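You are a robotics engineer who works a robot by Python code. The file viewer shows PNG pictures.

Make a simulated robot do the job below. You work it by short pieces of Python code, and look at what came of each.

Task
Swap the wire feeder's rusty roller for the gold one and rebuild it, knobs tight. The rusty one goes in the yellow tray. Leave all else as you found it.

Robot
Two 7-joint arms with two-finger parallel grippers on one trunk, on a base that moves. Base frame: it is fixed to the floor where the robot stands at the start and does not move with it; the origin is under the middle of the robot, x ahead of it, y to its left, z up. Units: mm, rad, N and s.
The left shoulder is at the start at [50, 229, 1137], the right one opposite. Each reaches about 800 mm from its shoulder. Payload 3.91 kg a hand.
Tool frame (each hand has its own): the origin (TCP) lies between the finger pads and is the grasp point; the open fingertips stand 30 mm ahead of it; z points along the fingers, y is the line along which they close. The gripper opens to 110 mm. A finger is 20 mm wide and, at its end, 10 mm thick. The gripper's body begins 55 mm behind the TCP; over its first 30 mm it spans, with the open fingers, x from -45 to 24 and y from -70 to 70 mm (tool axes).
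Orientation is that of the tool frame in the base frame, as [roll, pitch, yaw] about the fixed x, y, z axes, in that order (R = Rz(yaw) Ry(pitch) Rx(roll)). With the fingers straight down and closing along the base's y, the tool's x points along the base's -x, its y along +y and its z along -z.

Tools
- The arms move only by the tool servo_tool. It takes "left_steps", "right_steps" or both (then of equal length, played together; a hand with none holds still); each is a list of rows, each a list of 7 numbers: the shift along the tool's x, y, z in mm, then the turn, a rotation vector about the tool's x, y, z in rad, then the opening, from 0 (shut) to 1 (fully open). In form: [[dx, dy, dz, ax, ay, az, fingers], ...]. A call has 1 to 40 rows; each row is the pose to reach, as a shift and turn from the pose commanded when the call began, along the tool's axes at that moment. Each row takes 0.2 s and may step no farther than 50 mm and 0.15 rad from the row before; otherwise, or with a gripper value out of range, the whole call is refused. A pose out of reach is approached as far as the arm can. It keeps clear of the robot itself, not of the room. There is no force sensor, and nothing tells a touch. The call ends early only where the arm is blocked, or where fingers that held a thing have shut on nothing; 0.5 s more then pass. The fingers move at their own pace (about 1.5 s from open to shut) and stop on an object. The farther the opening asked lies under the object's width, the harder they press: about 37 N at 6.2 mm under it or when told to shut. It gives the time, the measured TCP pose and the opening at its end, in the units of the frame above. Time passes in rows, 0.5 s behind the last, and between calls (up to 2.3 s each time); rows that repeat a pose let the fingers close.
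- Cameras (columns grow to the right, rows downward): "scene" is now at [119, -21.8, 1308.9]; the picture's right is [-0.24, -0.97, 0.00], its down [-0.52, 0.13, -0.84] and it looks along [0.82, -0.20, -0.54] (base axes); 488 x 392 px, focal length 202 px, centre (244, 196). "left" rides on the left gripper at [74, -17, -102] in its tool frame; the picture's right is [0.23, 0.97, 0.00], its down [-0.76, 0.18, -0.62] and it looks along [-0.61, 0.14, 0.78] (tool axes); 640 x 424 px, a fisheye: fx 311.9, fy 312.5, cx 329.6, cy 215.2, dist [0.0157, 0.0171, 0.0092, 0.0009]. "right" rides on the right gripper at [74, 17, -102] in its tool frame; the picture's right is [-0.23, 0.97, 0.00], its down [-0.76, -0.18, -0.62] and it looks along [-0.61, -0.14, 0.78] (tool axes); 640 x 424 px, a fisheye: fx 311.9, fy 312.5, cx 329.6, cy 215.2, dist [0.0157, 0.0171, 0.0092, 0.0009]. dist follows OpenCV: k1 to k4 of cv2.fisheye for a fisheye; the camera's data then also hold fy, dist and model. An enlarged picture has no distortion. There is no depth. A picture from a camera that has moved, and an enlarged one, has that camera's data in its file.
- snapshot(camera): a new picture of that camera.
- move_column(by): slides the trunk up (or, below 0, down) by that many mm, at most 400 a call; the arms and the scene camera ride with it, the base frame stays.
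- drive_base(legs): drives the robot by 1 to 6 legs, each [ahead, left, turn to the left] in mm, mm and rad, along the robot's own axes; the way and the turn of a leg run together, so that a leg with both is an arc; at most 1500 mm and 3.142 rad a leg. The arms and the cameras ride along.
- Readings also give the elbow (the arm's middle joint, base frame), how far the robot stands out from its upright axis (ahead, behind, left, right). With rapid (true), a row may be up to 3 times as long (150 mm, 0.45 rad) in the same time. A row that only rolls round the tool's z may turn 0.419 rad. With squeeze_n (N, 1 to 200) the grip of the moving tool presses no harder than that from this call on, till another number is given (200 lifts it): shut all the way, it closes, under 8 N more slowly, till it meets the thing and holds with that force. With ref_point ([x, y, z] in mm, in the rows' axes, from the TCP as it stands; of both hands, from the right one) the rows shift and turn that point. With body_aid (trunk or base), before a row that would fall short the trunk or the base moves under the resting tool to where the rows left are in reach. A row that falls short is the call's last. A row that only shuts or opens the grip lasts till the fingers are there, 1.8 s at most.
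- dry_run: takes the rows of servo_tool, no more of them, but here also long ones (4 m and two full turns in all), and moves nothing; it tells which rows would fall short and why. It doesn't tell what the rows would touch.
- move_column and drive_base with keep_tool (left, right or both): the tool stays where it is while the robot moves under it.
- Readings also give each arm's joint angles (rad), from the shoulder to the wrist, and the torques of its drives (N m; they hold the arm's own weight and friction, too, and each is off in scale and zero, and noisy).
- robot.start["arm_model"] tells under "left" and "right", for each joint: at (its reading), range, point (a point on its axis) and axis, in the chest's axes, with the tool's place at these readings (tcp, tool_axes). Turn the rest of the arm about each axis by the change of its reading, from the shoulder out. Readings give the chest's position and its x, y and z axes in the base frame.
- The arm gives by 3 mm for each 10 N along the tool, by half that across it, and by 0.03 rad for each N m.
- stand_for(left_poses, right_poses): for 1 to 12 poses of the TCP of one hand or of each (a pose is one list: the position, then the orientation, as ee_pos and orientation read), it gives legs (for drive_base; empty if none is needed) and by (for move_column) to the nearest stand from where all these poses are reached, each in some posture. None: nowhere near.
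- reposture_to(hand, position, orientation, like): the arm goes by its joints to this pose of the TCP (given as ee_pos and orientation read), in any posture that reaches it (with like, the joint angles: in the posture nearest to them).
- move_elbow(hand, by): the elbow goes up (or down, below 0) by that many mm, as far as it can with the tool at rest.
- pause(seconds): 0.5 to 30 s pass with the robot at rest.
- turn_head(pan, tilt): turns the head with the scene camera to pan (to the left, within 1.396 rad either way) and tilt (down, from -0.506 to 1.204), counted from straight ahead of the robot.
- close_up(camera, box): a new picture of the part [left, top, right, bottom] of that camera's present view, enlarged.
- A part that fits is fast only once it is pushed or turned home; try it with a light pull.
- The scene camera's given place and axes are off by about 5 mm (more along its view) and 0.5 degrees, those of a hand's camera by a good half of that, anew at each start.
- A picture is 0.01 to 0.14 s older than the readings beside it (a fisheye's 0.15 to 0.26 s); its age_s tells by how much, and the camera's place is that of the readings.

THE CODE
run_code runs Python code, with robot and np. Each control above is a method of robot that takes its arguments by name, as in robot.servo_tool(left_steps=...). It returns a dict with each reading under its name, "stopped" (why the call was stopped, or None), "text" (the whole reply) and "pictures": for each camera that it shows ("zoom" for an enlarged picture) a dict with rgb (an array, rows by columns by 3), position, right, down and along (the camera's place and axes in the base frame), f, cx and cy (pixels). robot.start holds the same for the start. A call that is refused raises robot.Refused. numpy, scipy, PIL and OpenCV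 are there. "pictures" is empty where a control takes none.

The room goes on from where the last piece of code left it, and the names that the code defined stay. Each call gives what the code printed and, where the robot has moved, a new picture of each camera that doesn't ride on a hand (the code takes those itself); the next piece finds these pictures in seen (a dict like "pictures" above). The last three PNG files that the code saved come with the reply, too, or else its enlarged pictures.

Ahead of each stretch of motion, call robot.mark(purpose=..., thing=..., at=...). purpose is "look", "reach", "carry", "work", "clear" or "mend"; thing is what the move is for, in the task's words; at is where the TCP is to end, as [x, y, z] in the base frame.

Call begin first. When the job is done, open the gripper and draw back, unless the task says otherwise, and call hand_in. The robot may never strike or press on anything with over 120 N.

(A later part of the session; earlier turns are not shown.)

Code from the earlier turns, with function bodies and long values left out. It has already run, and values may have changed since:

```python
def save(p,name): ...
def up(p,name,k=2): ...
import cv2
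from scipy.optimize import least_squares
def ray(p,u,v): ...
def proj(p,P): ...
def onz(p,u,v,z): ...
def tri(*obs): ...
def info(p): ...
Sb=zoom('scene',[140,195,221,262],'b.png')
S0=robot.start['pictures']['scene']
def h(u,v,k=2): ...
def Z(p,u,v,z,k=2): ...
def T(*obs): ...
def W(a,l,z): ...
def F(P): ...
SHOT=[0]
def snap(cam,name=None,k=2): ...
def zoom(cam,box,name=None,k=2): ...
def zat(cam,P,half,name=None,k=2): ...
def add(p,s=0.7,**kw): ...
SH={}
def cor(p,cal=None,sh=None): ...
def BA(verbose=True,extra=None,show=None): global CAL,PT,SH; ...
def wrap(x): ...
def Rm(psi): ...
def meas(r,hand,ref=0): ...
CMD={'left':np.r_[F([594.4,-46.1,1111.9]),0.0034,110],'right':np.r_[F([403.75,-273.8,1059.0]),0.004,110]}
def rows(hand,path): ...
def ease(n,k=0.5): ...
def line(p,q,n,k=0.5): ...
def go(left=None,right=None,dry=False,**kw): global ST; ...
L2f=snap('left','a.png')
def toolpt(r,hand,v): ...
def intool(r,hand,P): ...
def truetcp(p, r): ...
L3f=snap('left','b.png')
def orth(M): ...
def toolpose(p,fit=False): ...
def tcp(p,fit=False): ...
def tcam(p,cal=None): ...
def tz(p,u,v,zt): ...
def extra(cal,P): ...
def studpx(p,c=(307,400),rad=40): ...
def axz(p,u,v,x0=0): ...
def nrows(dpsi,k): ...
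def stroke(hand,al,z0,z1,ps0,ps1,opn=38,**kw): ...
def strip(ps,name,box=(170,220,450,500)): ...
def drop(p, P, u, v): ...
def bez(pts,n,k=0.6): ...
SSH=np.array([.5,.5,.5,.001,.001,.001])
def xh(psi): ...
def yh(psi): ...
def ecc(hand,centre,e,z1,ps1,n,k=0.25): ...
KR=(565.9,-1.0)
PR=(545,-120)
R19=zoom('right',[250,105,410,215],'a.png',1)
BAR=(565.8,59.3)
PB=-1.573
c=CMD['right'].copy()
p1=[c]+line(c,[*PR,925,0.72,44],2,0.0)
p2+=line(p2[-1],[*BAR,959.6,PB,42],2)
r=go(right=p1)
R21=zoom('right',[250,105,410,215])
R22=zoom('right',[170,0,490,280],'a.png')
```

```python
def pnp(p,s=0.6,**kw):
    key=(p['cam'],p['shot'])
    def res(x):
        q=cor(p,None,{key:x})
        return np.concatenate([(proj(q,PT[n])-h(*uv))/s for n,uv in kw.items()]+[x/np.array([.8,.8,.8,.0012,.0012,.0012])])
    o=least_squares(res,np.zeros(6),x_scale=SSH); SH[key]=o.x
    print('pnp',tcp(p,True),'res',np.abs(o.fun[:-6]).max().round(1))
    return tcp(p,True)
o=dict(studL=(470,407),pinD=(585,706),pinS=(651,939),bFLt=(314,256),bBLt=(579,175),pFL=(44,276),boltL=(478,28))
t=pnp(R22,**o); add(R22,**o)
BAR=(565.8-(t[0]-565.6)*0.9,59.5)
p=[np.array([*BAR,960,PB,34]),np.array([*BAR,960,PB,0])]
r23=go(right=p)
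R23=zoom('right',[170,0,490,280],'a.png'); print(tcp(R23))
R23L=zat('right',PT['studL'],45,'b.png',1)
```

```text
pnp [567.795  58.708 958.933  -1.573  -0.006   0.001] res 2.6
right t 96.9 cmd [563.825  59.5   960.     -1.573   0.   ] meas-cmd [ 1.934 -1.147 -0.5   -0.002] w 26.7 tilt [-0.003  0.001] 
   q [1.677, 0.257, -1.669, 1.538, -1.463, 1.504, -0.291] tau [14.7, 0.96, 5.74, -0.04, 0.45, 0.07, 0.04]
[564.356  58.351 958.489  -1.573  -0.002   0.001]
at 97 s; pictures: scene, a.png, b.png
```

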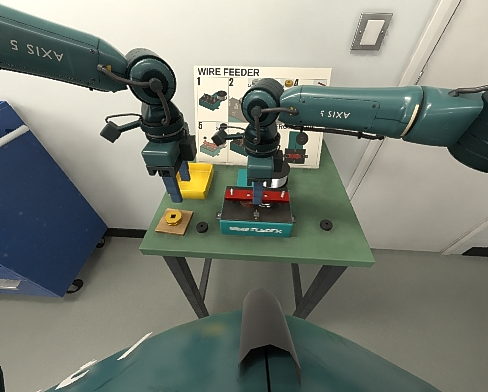

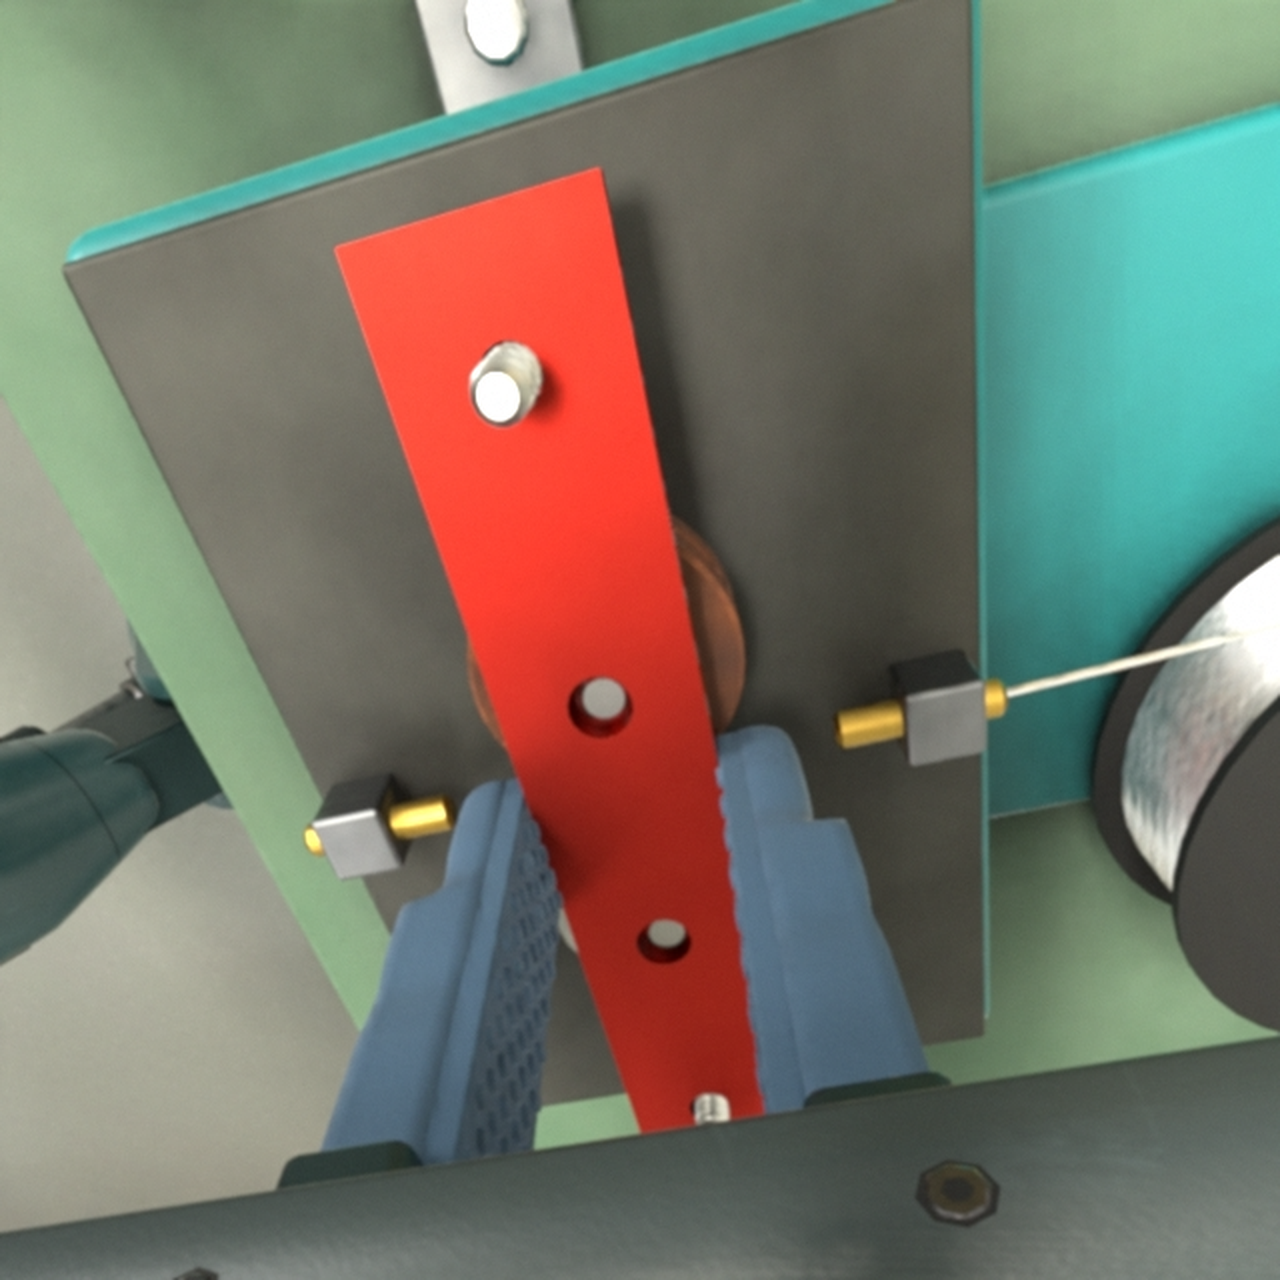

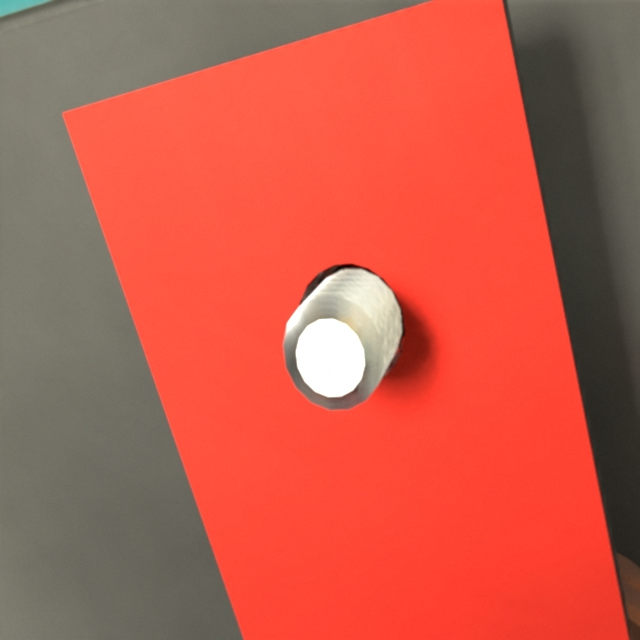

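```python
t=pnp(R23,studL=(497,397),pFL=(63,270),boltL=(496,25),pBR=(985,1034),gFL=(313,821),gBL=(378,809),gBR=(403,867),gFR=(340,879))
robot.mark(purpose="carry",thing="red bar, lifted off the studs and held aside",at=W(540,-115,1000).tolist())
BAR=(564.4,59.4)
r24=go(right=line(CMD['right'],[*BAR,990,PB,0],7))
R24=zoom('right',[170,0,490,280],'a.png'); print(tcp(R24))
R24L=zat('right',PT['studL'],45,'b.png',1)
S24=zat('scene',W(563,60,940),42,'c.png')
```

```text
pnp [564.991  58.655 960.173  -1.574  -0.003   0.001] res 2.4
right t 98.8 cmd [564.4    59.4   990.     -1.573   0.   ] meas-cmd [-0.251 -0.625 -1.3    0.001] w 26.7 tilt [-0.002 -0.001] 
   q [1.723, 0.257, -1.634, 1.532, -1.421, 1.553, -0.297] tau [14.83, 1.52, 6.14, -1.38, -0.1, -0.08, 0.01]
[564.431  58.781 989.083  -1.572  -0.001   0.   ]
at 99 s; pictures: scene, a.png, b.png, c.png
```

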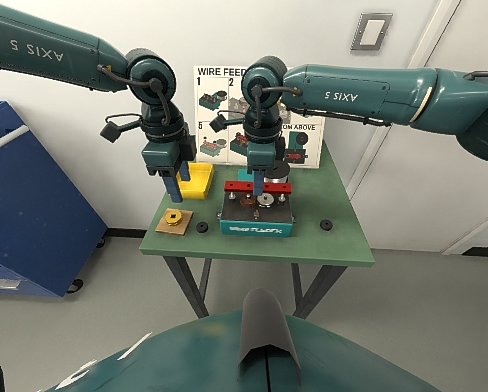

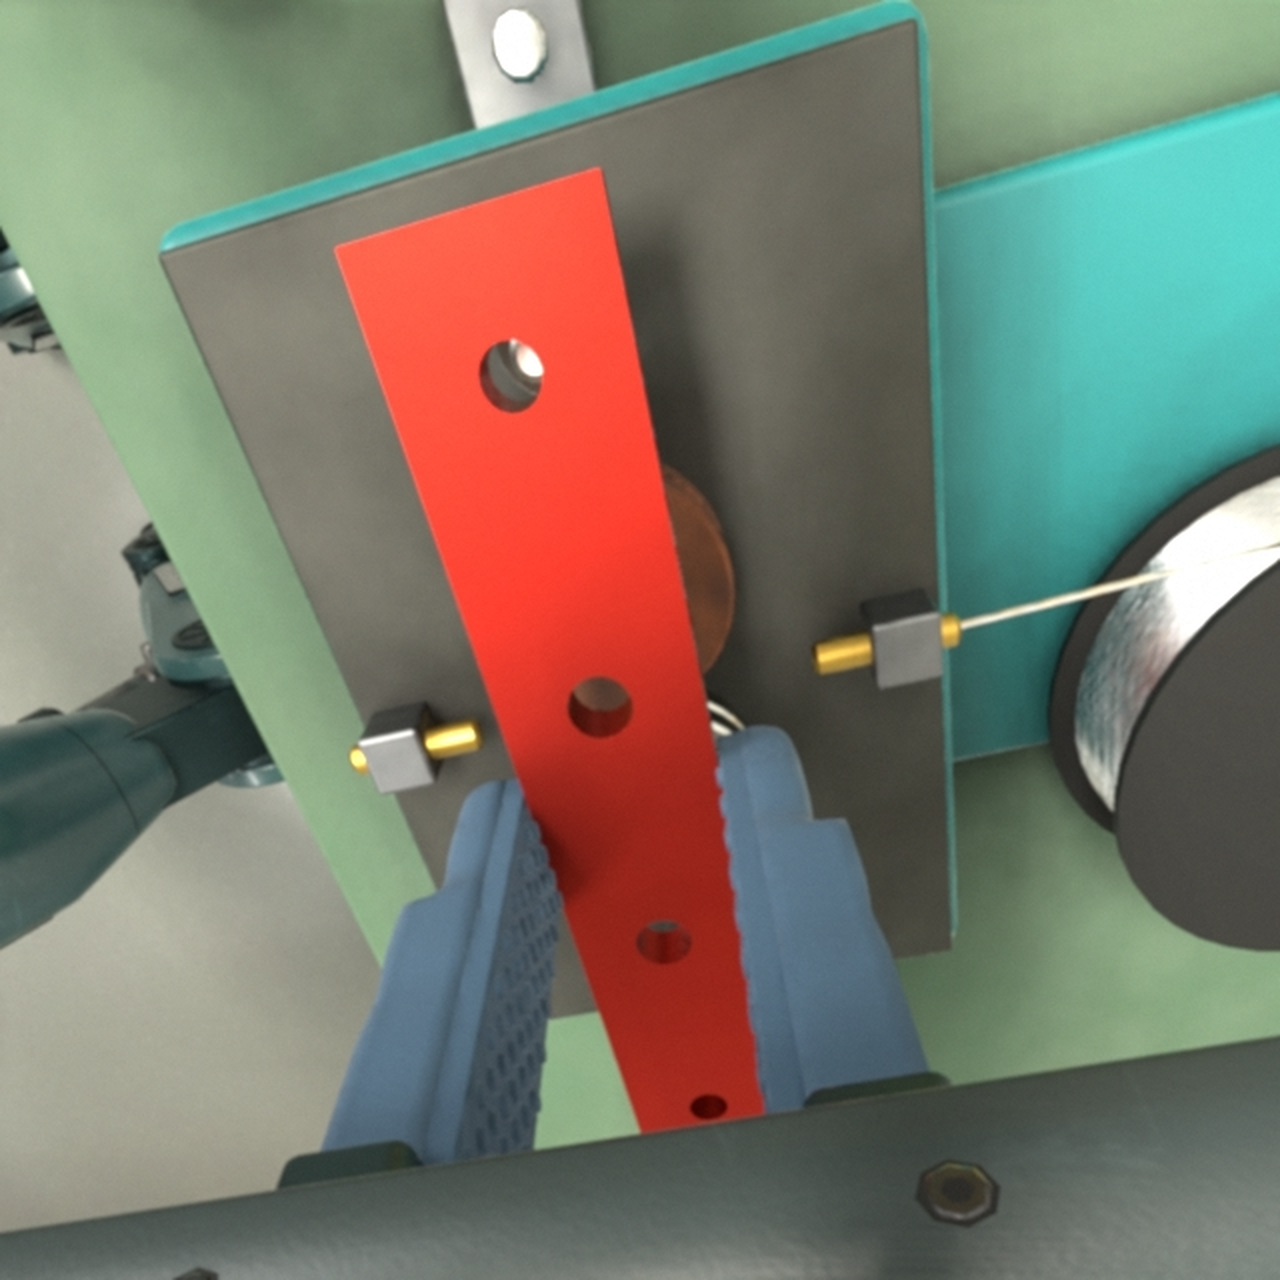

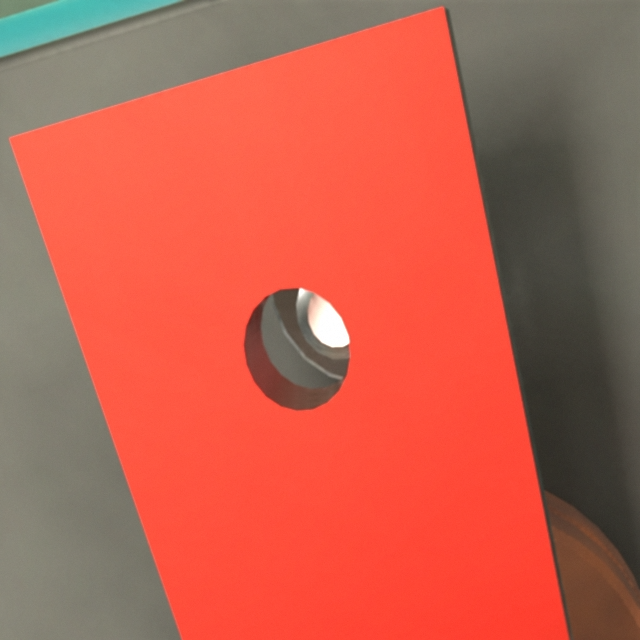

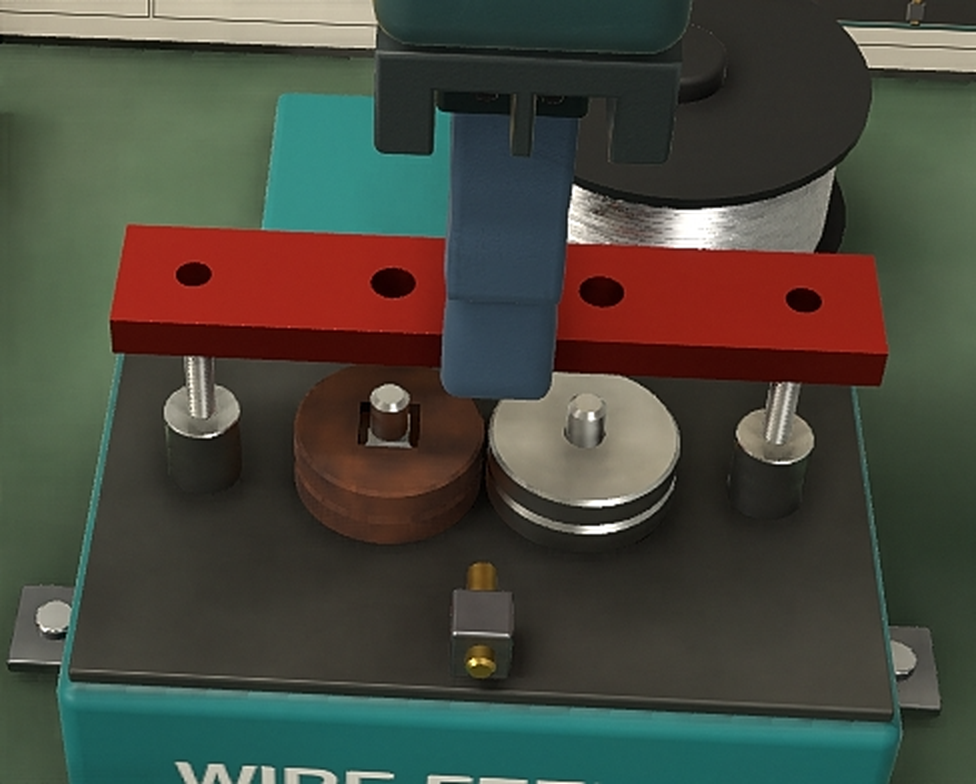

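```python
t24=pnp(R24,pFL=(160,256),pBL=(916,21),boltL=(519,43),pBR=(952,948),gFL=(359,739),gBL=(415,729),gBR=(436,782),gFR=(381,792))
r=go(right=bez([CMD['right'],[563,30,1003,PB,0],[550,-115,1000,PB,0]],7))
D=(565.3,80.5); PD=4.712
robot.mark(purpose="reach",thing="rusty roller",at=W(*D,943).tolist())
p=bez([CMD['left'],[560,110,1015,PD,54],[*D,1020,PD,54],[*D,965,PD,54]],8,0.5)
p+=line(p[-1],[*D,943,PD,52],3)
print(np.array(p))
r26=go(left=p)
L26=zoom('left',[170,0,490,280],'a.png'); print(tcp(L26))
L26b=zat('left',W(565.6,80.5,928),40,'b.png')
```

```text
pnp [564.214  58.831 990.116  -1.572  -0.001  -0.   ] res 1.8
right t 100.6 cmd [ 550.    -115.    1000.      -1.573    0.   ] meas-cmd [-1.123  0.834  0.7    0.001] w 26.7 tilt [-0.002 -0.001] 
   q [1.761, 0.782, -1.637, 1.841, -1.421, 1.6, -0.508] tau [13.13, -0.03, 6.05, -0.72, -0.13, 0.07, 0.02]
[[ 538.141  210.521 1001.89     4.712   55.751]
 [ 542.577  189.972 1004.534    4.712   55.408]
 [ 547.851  165.343 1007.451    4.712   55.017]
 [ 553.512  138.592 1009.712    4.712   54.623]
 [ 559.085  111.771 1009.085    4.712   54.275]
 [ 563.581   89.463  999.102    4.712   54.05 ]
 [ 565.123   81.462  979.889    4.712   54.002]
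 [ 565.3     80.5    965.       4.712   54.   ]
 [ 565.3     80.5    958.481    4.712   53.407]
 [ 565.3     80.5    949.519    4.712   52.593]
 [ 565.3     80.5    943.       4.712   52.   ]]
left t 103.1 cmd [565.3    80.5   943.      4.712  52.   ] meas-cmd [ 0.834  0.587 -2.5    0.002] w 52.4 tilt [0.001 0.   ] 
   q [2.03, 0.124, -2.192, 1.546, -1.037, 1.086, 2.707] tau [13.22, 2.91, 3.25, -3.1, -0.26, 0.06, -0.05]
[566.498  79.545 942.451   4.711  -0.     -0.001]
at 103 s; pictures: scene, a.png, b.png
```

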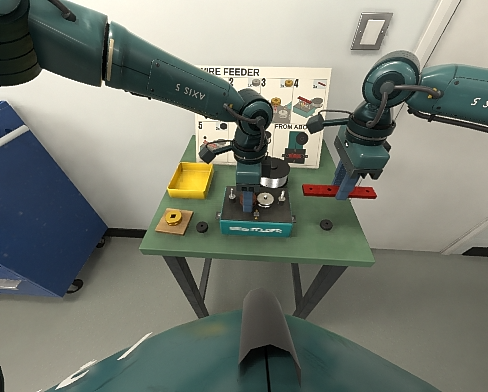

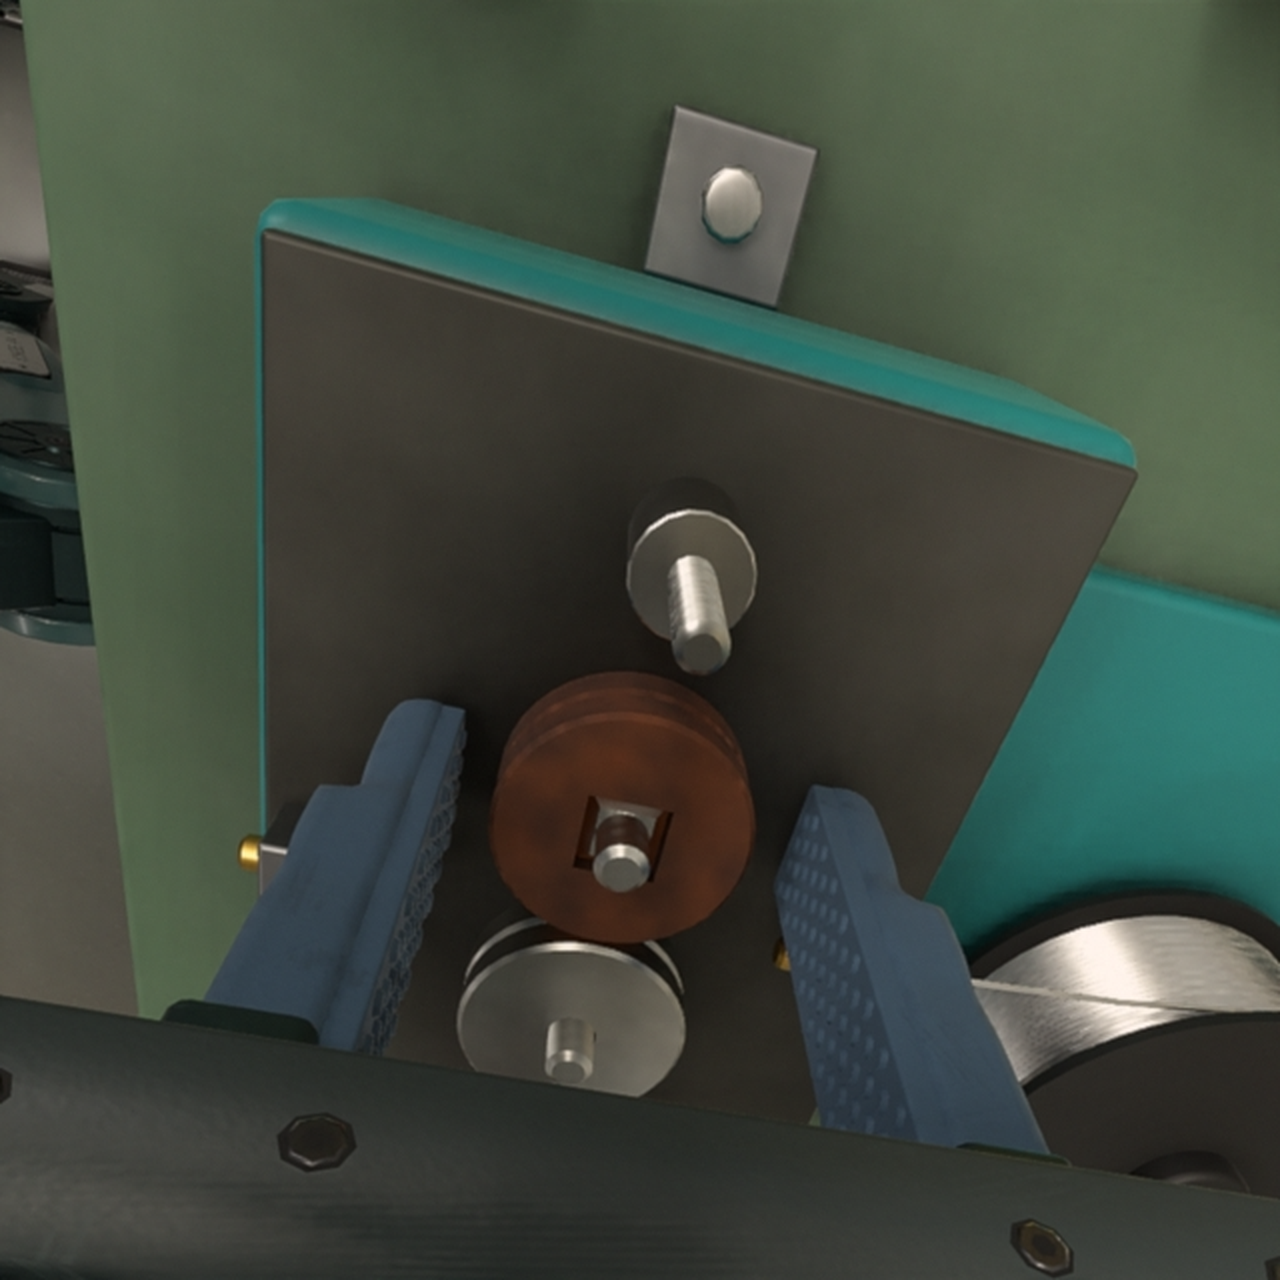

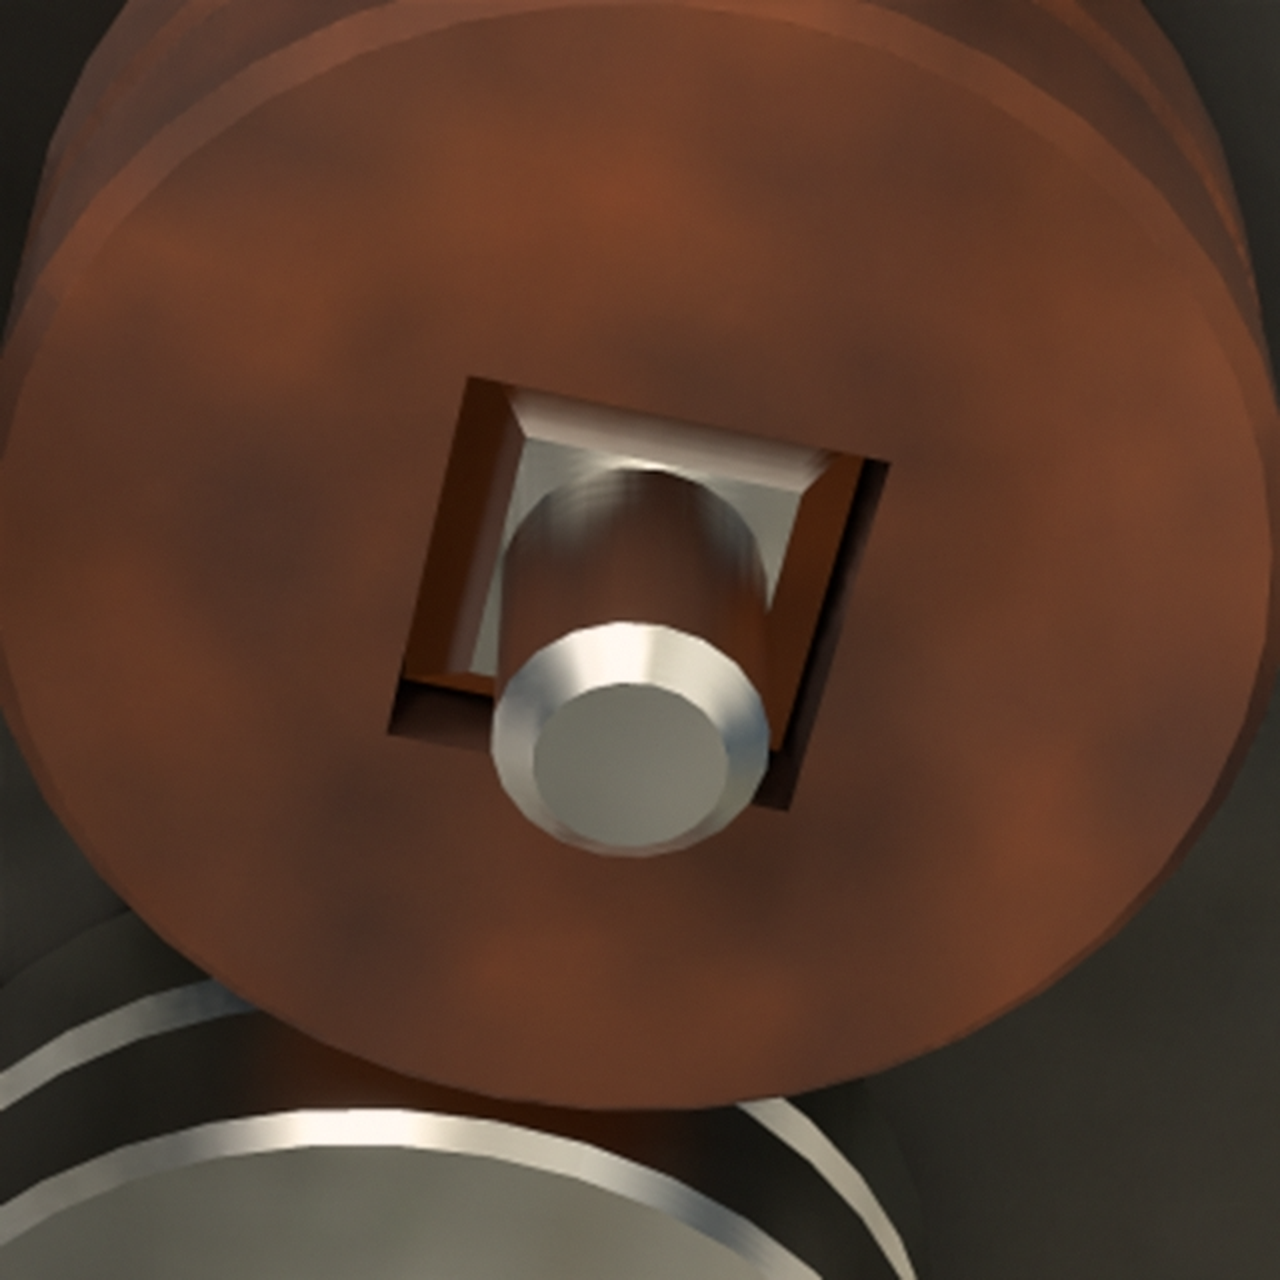

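```python
o=dict(studL=(701,653),pinD=(621,873),pinS=(569,1072),pFL=(265,233),pBL=(1138,473),boltL=(732,202),kF=(675,106),kB=(818,150))
add(L26,**o); add(L26b,pinD=(630,765))
BA(extra=extra,show=['studL','studR','pinD','pinS','pFL','pBL','pFR','pBR','boltL','kF','kB','hFR','hFL','hBL','hBR'])
print(tcp(L26,True))
def sq(P):
    P=F(np.array(P)); c=P.mean(0); d=P[:,:2]-c[:2]
    ang=np.angle(np.sum(np.exp(4j*np.arctan2(d[:,1],d[:,0])))*-1)/4
    return c,round(float(ang),4),np.linalg.norm(d,axis=1)*2**.5
print('rusty hole',sq([Z(L26b,*uv,927.6) for uv in [(468,375),(891,463),(789,811),(386,733)]]))
print('gold hole',sq([PT[n] for n in ['hFR','hFL','hBL','hBR']]))
print('shaft',[F(Z(L26b,*uv,927)) for uv in [(526,435),(803,492),(468,673)]])
print('tray',T((L3f,960,236),(L2f,925,240),(Sb,693,301)))
for uv in [(960,236),(1192,101),(1226,348),(1043,456)]: print(F(Z(L3f,*uv,887)))
```

```text
cost 109.91076156650509 325
scene [-3.3  1.8 11.8] [ 5.4  1.6 -4.3] sd [1.  1.2 0.7] [2.4 2.  1.3]
left [ 1.   2.3 -2.6] [ 2.2 -0.   3.4] sd [0.2 0.2 0.3] [1.2 1.3 1.2]
right [ 0.9 -0.   1. ] [ 0.5 -1.8 -1. ] sd [0.2 0.2 0.3] [1.4 1.4 1.2]
studL [565.73 119.73 952.51] [0.2 0.2 0.4] [0.4, 0.5, 0.4, 0.3, 0.1, 0.1, 0.3, 0.2, 0.3]
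studR [565.51  -0.26 952.45] [0.2 0.2 0.4] [0.5, 0.6, 1.0, 0.3, 0.2, 0.2, 0.2]
pinD [565.65  80.35 935.64] [0.2 0.2 0.4] [0.3, 0.4, 0.4, 0.4, 0.4, 0.8, 0.4, 0.3, 0.3, 0.9, 0.3, 0.5, 0.2]
pinS [565.51  39.28 935.61] [0.2 0.2 0.4] [0.6, 0.4, 0.1, 0.3, 0.2, 0.2, 0.3, 0.4, 0.2, 0.1, 0.4, 0.8]
pFL [509.28 141.42 909.58] [0.2 0.2 0.4] [0.5, 1.1, 0.9, 0.4, 0.1, 1.0, 0.3, 0.1, 1.1]
pBL [622.5  141.27 909.65] [0.3 0.3 0.4] [0.2, 1.1, 0.3, 0.3, 1.1, 0.7]
pFR [508.88 -21.59 909.66] [0.3 0.3 0.4] [0.5, 0.6, 0.9, 0.8, 1.0, 0.8, 0.7]
pBR [622.   -22.2  909.63] [0.3 0.3 0.4] [0.4, 0.2, 0.7, 0.6]
boltL [565.67 156.85 857.29] [0.3 0.2 0.6] [1.1, 0.9, 0.5, 0.4, 0.9, 0.2, 0.3, 0.5]
kF [554.22 166.15 854.16] [0.3 0.3 0.7] [0.6, 0.2, 1.0, 0.4, 0.2]
kB [577.13 166.14 854.51] [0.4 0.3 0.8] [0.4, 0.4, 1.3, 0.5, 0.2]
hFR [531.17 261.91 876.92] [0.3 0.3 0.5] [0.1, 0.6, 0.3, 0.4]
hFL [530.21 274.56 876.96] [0.3 0.3 0.5] [0.3, 0.6, 0.4, 0.2]
hBL [542.8  275.5  876.99] [0.4 0.3 0.5] [0.5, 0.5, 0.2, 0.5]
hBR [543.79 262.88 876.97] [0.3 0.3 0.5] [0.1, 0.3, 0.4, 0.1]
[566.751  80.194 944.763   4.711  -0.     -0.001]
rusty hole (array([565.529,  80.913, 927.6  ]), -0.0042, array([12.604, 12.585, 12.591, 12.615]))
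gold hole (array([536.99 , 268.713, 876.961]), 0.0762, array([12.658, 12.665, 12.632, 12.667]))
shaft [array([561.325,  85.349, 927.   ]), array([569.676,  85.308, 927.   ]), array([561.254,  76.933, 927.   ])]
tray (array([656.555,   2.796, 885.621]), [0.94, 0.33, 0.61])
[622.164 206.645 887.   ]
[625.844 311.135 887.   ]
[748.84  308.065 887.   ]
[744.853 202.535 887.   ]
at 103 s; pictures: none, as the robot has not moved
```

```python
SHOT[0]+=1
L27=zoom('left',[170,0,490,280]); print(tcp(L27),L27['age_s'],L26['age_s'])
def track(p0,p1,uv,w=14,sr=25):
    u,v=[int(round(x)) for x in h(*uv)]
    g0=cv2.copyMakeBorder(p0['rgb'],60,60,60,60,cv2.BORDER_REPLICATE).astype(np.float32);g1=cv2.copyMakeBorder(p1['rgb'],60,60,60,60,cv2.BORDER_REPLICATE).astype(np.float32); u+=60;v+=60
    m=cv2.matchTemplate(g1[v-w-sr:v+w+sr+1,u-w-sr:u+w+sr+1],g0[v-w:v+w+1,u-w:u+w+1],cv2.TM_CCOEFF_NORMED)
    j,i=np.unravel_index(m[1:-1,1:-1].argmax(),m[1:-1,1:-1].shape); j+=1;i+=1
    f=lambda a,b,c:(a-c)/(2*(a-2*b+c))
    return np.array(uv)+2*np.array([i-sr+f(*m[j,i-1:i+2]),j-sr+f(*m[j-1:j+2,i])]),round(float(m[j,i]),2)
for n,uv in o.items(): print(n,uv,track(L26,L27,uv))
print({k:(v/SSH).round(1) for k,v in SH.items()})
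```

```text
[566.498  79.545 942.451   4.711  -0.     -0.001] 0.174 0.174
studL (701, 653) (array([700.866, 652.963]), 1.0)
pinD (621, 873) (array([621.011, 873.102]), 1.0)
pinS (569, 1072) (array([ 568.993, 1072.019]), 1.0)
pFL (265, 233) (array([265.016, 233.024]), 1.0)
pBL (1138, 473) (array([1137.97,  472.99]), 1.0)
boltL (732, 202) (array([731.971, 202.021]), 1.0)
kF (675, 106) (array([675.016, 106.026]), 1.0)
kB (818, 150) (array([817.975, 150.024]), 1.0)
{('left', 0): array([-0.2, -1.4, -0.2,  0.5, -0.7,  1.4]), ('left', 1): array([-0.1, -1.1,  1. , -0.2, -0.5,  1.7]), ('left', 2): array([ 0.5, -1.3,  0.4,  0.7,  1.2, -1.7]), ('left', 3): array([-1.1,  0.5,  1. , -0.1, -0.3, -0.3]), ('left', 11): array([ 0.3, -0.1, -0.1,  0.1,  0.2, -0. ]), ('left', 26): array([ 0.8,  1.9, -4.3, -0.1,  0. , -0.3]), ('right', 0): array([ 0.1, -0.1, -0.8,  0.1, -0.1, -0.1]), ('right', 1): array([-0.1,  1.3,  0.1, -0.8,  0.3, -0.3]), ('right', 12): array([-0.9, -1.4,  0.4,  0.8, -0.4,  0.2]), ('right', 22): array([-0.4, -0.7, -0.1,  0.3, -0.3,  0.3]), ('scene', 0): array([-0.2,  0.5,  0. , -0.6, -0.3, -0.1]), ('scene', 1): array([-0.3,  0.3,  0.1,  0.1, -0.2,  0.3]), ('scene', 2): array([-0.2, -0.1, -0. , -0. , -0.1, -0.3])}
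at 103 s; pictures: 134_zoom.png
```

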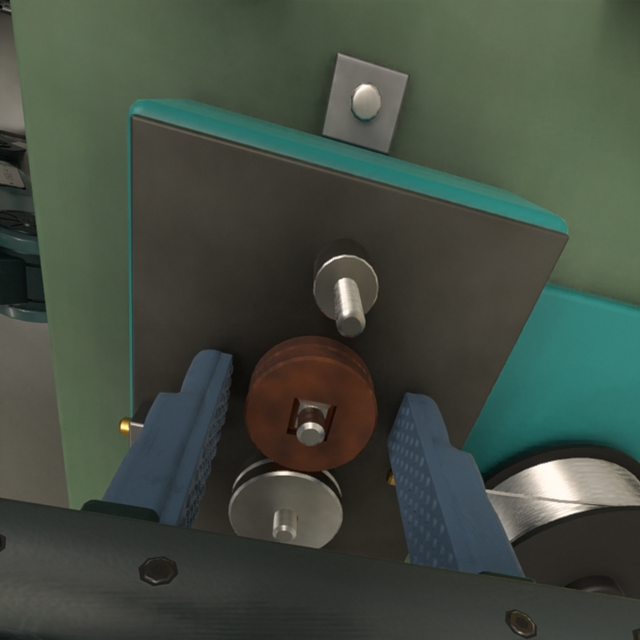

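```python
SSH=np.array([.8,.8,.8,.001,.001,.001])
BA(extra=extra,show=['studL','studR','pinD','pinS','pFL','kF','hFR'])
print(tcp(L26,True))
Sn=snap('scene')
print('board',F(Z(L3f,1139,412,852)),F(T((S0,196,124,1),(Sn,194,66,1))[0]))
D=(564.5,80.7)
r28=go(left=[np.array([*D,943,PD,46]),np.array([*D,943,PD,0])])
L28=zoom('left',[170,0,490,280],'a.png',1); print(tcp(L28))
o26=dict(o)
def auto(p0,o0,p1,sr=25,thr=0.8):
    o1={}
    for n,uv in o0.items():
        x,q=track(p0,p1,uv,sr=sr)
        if q>thr: o1[n]=tuple(x)
    print(list(o1)); return pnp(p1,**o1)
t28=auto(L26,o26,L28)
robot.mark(purpose="carry",thing="rusty roller, to the yellow tray",at=W(675,257,888).tolist())
r29=go(left=line(CMD['left'],[*D,980,PD,0],6))
L29=zoom('left',[170,0,490,280],'b.png'); print(tcp(L29))
S29=zat('scene',W(563,70,935),42,'c.png')
```

```text
cost 96.07388196549086 325
scene [-3.   1.9 12. ] [ 6.1  1.2 -4.7] sd [1.1 1.2 0.9] [2.4 2.1 1.4]
left [ 0.9  2.1 -2.4] [1.1 0.4 2.7] sd [0.2 0.2 0.3] [1.3 1.4 1.3]
right [ 0.9 -0.   1.1] [ 0.6 -1.9 -1.8] sd [0.3 0.3 0.4] [1.5 1.6 1.4]
studL [565.79 119.71 952.44] [0.3 0.3 0.5] [0.4, 0.5, 0.2, 0.4, 0.2, 0.2, 0.3, 0.1, 0.3]
studR [565.65  -0.24 952.39] [0.3 0.3 0.5] [0.5, 0.6, 1.0, 0.3, 0.1, 0.2, 0.2]
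pinD [565.74  80.31 935.65] [0.3 0.3 0.5] [0.2, 0.4, 0.5, 0.3, 0.3, 0.8, 0.2, 0.3, 0.3, 0.9, 0.4, 0.4, 0.0]
pinS [565.63  39.28 935.58] [0.3 0.3 0.5] [0.5, 0.4, 0.1, 0.3, 0.3, 0.2, 0.3, 0.3, 0.3, 0.2, 0.4, 0.4]
pFL [509.33 141.35 909.56] [0.3 0.3 0.5] [0.6, 1.1, 0.9, 0.2, 0.1, 1.0, 0.3, 0.1, 0.6]
kF [554.28 166.09 854.24] [0.4 0.3 0.8] [0.6, 0.1, 0.9, 0.3, 0.1]
hFR [531.18 261.77 876.91] [0.4 0.4 0.6] [0.1, 0.6, 0.4, 0.4]
[566.811  80.325 945.114   4.711  -0.     -0.001]
board [799.746 271.157 852.   ] [ 781.633  223.932 1150.457]
left t 104.4 cmd [564.5    80.7   943.      4.712   0.   ] meas-cmd [ 1.041  1.561 -1.7    0.002] w 38.8 tilt [0.001 0.002] 
   q [2.032, 0.127, -2.194, 1.553, -1.038, 1.082, 2.71] tau [13.05, 2.78, 3.48, -3.41, -0.13, 0.09, -0.02]
[565.809  80.47  942.441   4.712   0.001  -0.   ]
['studL', 'pinD', 'pinS', 'pFL', 'pBL', 'boltL', 'kF', 'kB']
pnp [565.476  80.794 942.079   4.712   0.     -0.002] res 1.7
left t 106.0 cmd [564.5    80.7   980.      4.712   0.   ] meas-cmd [ 0.451 -1.47  -0.4    0.002] w 38.8 tilt [0.001 0.002] 
   q [2.087, 0.141, -2.15, 1.539, -0.991, 1.157, 2.688] tau [13.6, 3.58, 3.96, -3.49, -0.17, 0.19, -0.02]
[566.426  78.872 979.068   4.711   0.002   0.001]
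at 106 s; pictures: scene, a.png, b.png, c.png
```

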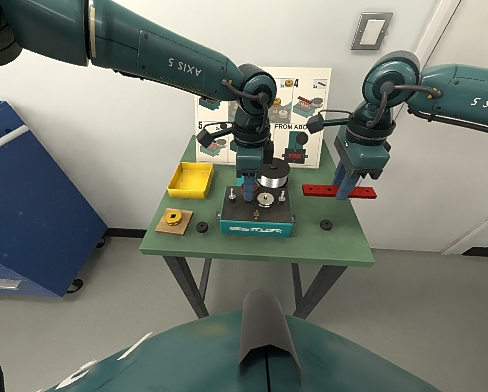

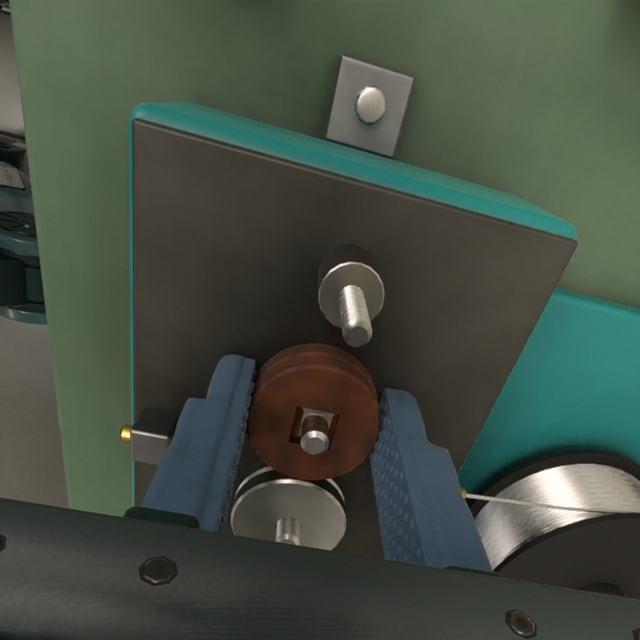

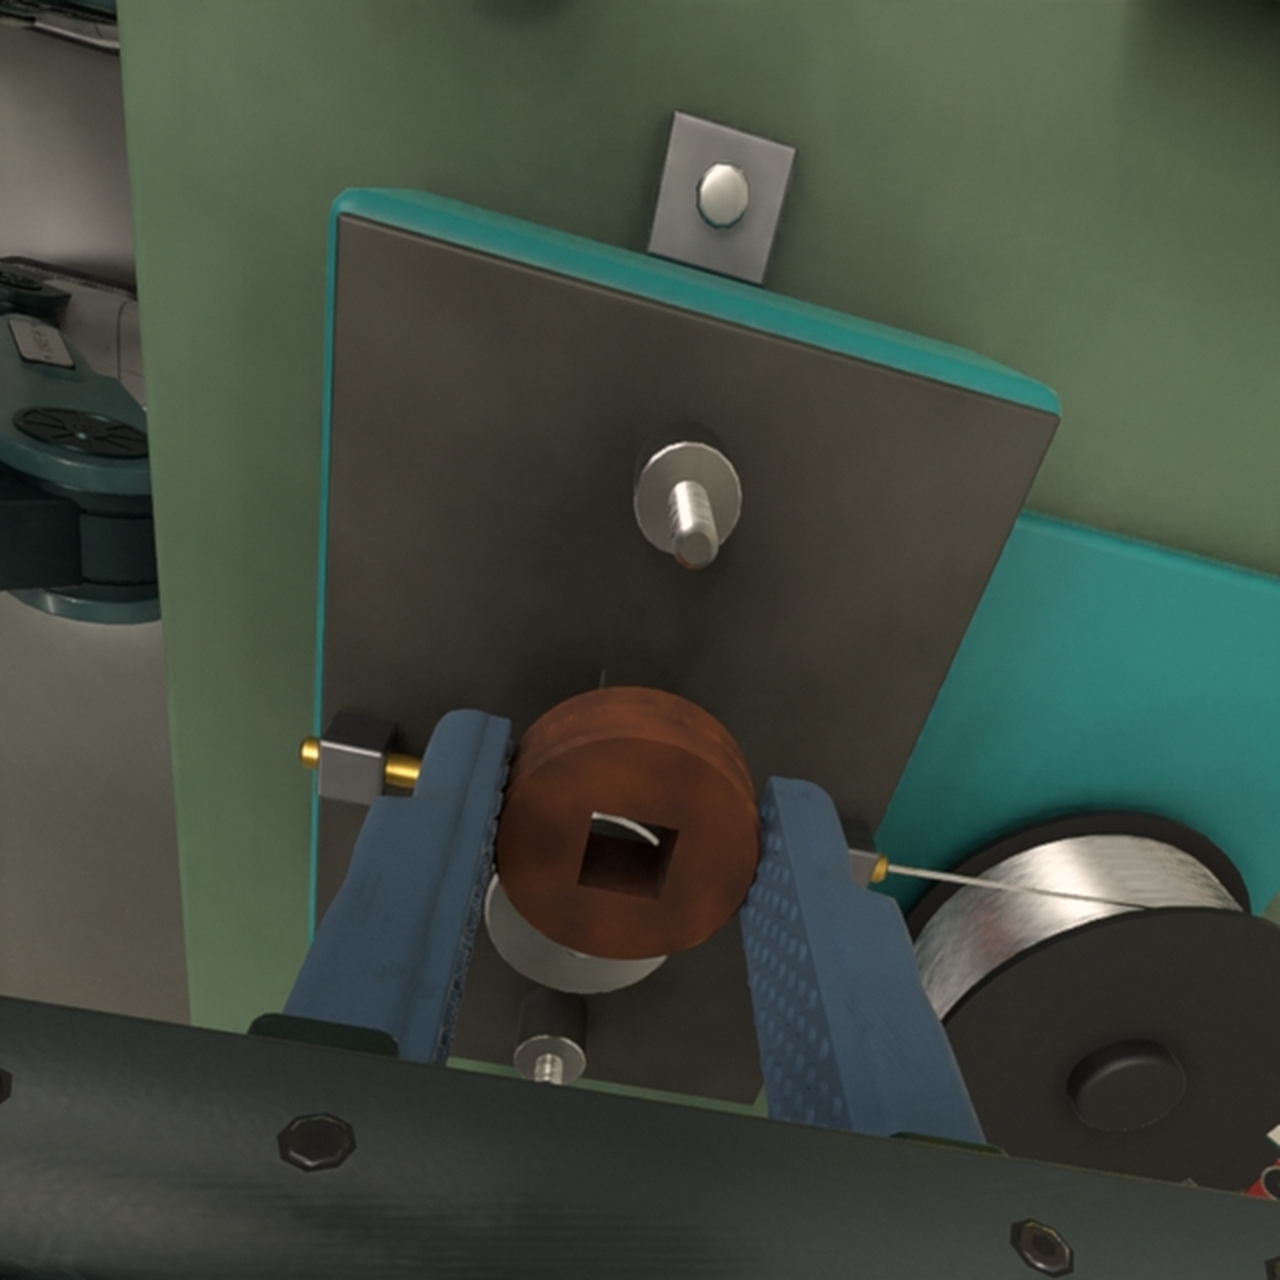

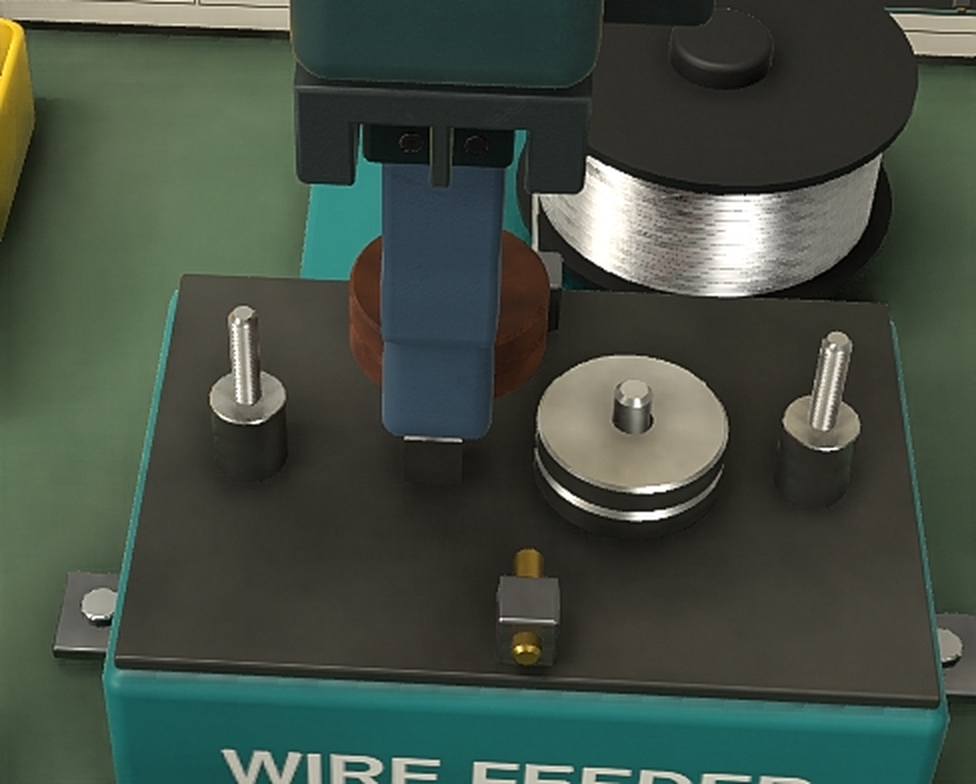

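```python
o29=dict(studL=(695,549),pFL=(341,216),pBL=(1060,420),boltL=(722,193),kF=(676,112),kB=(796,149),pBR=(756,1102),gFL=(321,741),gBL=(383,753))
t29=pnp(L29,**o29)
TR=(675,257)
p=bez([CMD['left'],[*D,1030,PD,0],[620,170,1010,PD,0],[*TR,1000,PD,0],[*TR,905,PD,0]],10,0.5)
p+=line(p[-1],[*TR,886.5,PD,0],3,0.0)
print(np.array(p)); go(left=p,dry=True)
r30=go(left=p)
L30=zoom('left',[170,0,490,280],'a.png',1); print(tcp(L30))
S30=zat('scene',W(563,70,925),30,'b.png')
```

```text
pnp [565.939  79.078 978.863   4.711   0.001  -0.   ] res 2.0
[[ 567.655   85.771  996.204    4.712    0.   ]
 [ 578.977  103.936 1007.007    4.712    0.   ]
 [ 594.402  128.635 1009.683    4.712    0.   ]
 [ 611.63   156.171 1006.92     4.712    0.   ]
 [ 629.39   184.505  999.47     4.712    0.   ]
 [ 646.346  211.506  986.989    4.712    0.   ]
 [ 660.68   234.291  968.734    4.712    0.   ]
 [ 670.161  249.334  945.631    4.712    0.   ]
 [ 674.217  255.76   922.613    4.712    0.   ]
 [ 675.     257.     905.       4.712    0.   ]
 [ 675.     257.     898.833    4.712    0.   ]
 [ 675.     257.     892.667    4.712    0.   ]
 [ 675.     257.     886.5      4.712    0.   ]]
DRY every row is in reach
left t 108.9 cmd [675.    257.    886.5     4.712   0.   ] meas-cmd [ 1.08   0.848 -1.4    0.002] w 38.8 tilt [0.001 0.002] 
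   q [1.772, 0.426, -2.168, 1.197, -1.19, 1.178, 2.208] tau [15.64, 1.58, 3.42, -1.74, -0.12, -0.02, -0.02]
[676.891 258.009 885.826   4.711   0.001   0.003]
at 109 s; pictures: scene, a.png, b.png
```

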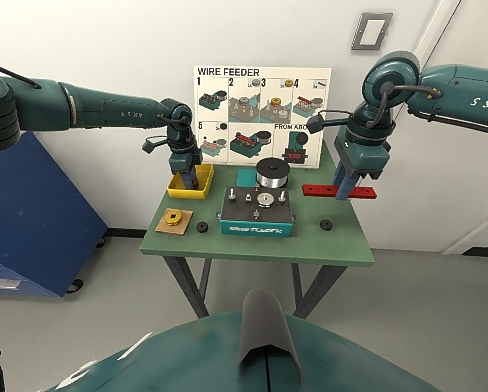

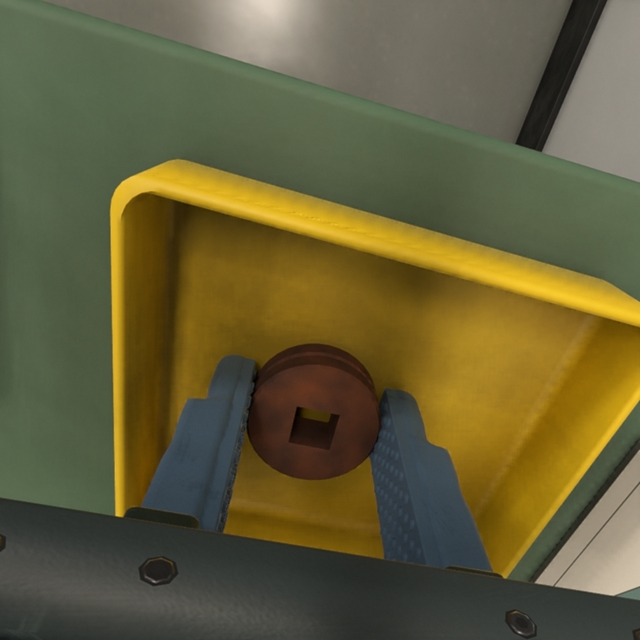

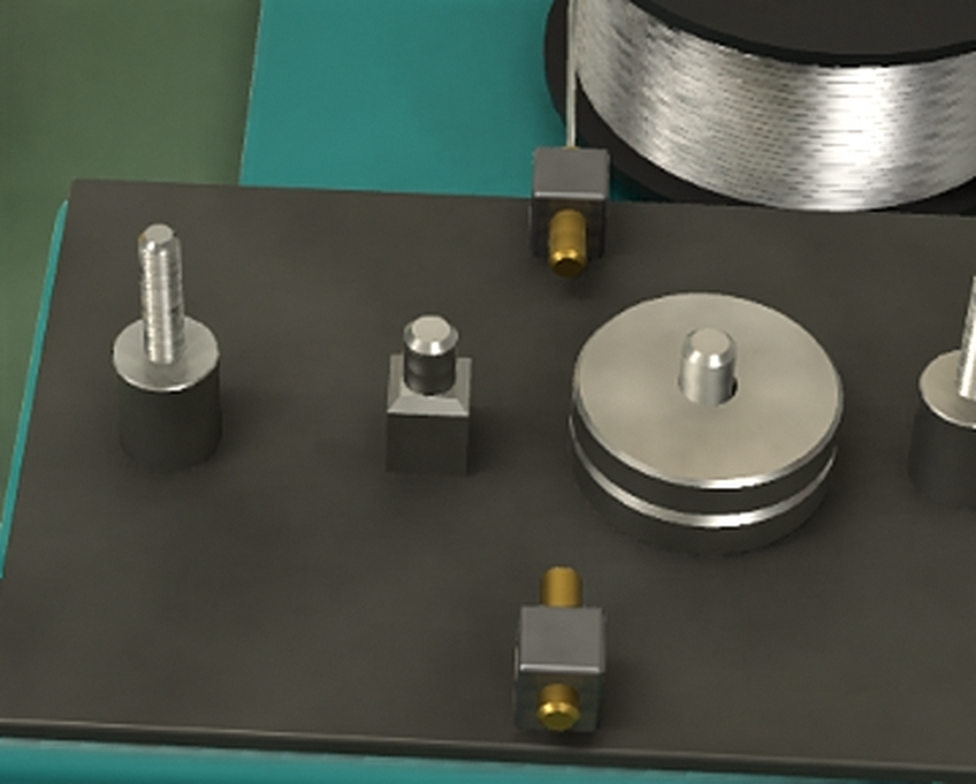

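```python
robot.mark(purpose="clear",thing="rusty roller",at=W(*TR,920).tolist())
c=CMD['left'].copy(); c[4]=52
r=go(left=[c]+line(c,[*TR,920,PD,54],2,0))
G=(536.4,268.4); PG=4.791
robot.mark(purpose="reach",thing="gold roller",at=W(*G,893).tolist())
p=bez([CMD['left'],[665,258,955,PD,54],[*G,965,PG,54],[*G,950,PG,54],[*G,905,PG,54]],8,0.4)
p+=[np.array([*G,896,PG,52]),np.array([*G,892.8,PG,50])]
print(np.array(p))
r32=go(left=p)
L32=zoom('left',[250,105,410,215],'a.png'); print(tcp(L32))
S32=zat('scene',W(660,250,870),42,'b.png',1)
```

```text
left t 110.3 cmd [675.    257.    920.      4.712  54.   ] meas-cmd [-0.561  1.365 -0.7    0.002] w 54.8 tilt [0.002 0.002] 
   q [1.833, 0.442, -2.149, 1.222, -1.173, 1.234, 2.211] tau [15.03, 0.77, 3.49, -3.03, -0.21, 0.1, -0.05]
[[664.624 257.906 932.648   4.716  54.   ]
 [645.2   259.524 942.226   4.727  54.   ]
 [621.006 261.514 948.782   4.74   54.   ]
 [594.468 263.682 952.171   4.756  54.   ]
 [567.766 265.856 951.151   4.772  54.   ]
 [545.064 267.698 941.388   4.786  54.   ]
 [536.923 268.358 921.685   4.791  54.   ]
 [536.4   268.4   905.      4.791  54.   ]
 [536.4   268.4   896.      4.791  52.   ]
 [536.4   268.4   892.8     4.791  50.   ]]
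left t 112.6 cmd [536.4   268.4   892.8     4.791  50.   ] meas-cmd [-1.054  2.067  0.7   -0.005] w 50.2 tilt [-0.004  0.004] 
   q [1.944, 0.737, -2.227, 1.904, -1.421, 1.117, 2.683] tau [11.01, 0.73, 4.23, -1.65, -0.17, 0.09, -0.1]
[535.018 270.22  893.364   4.787  -0.002   0.001]
at 113 s; pictures: scene, a.png, b.png
```

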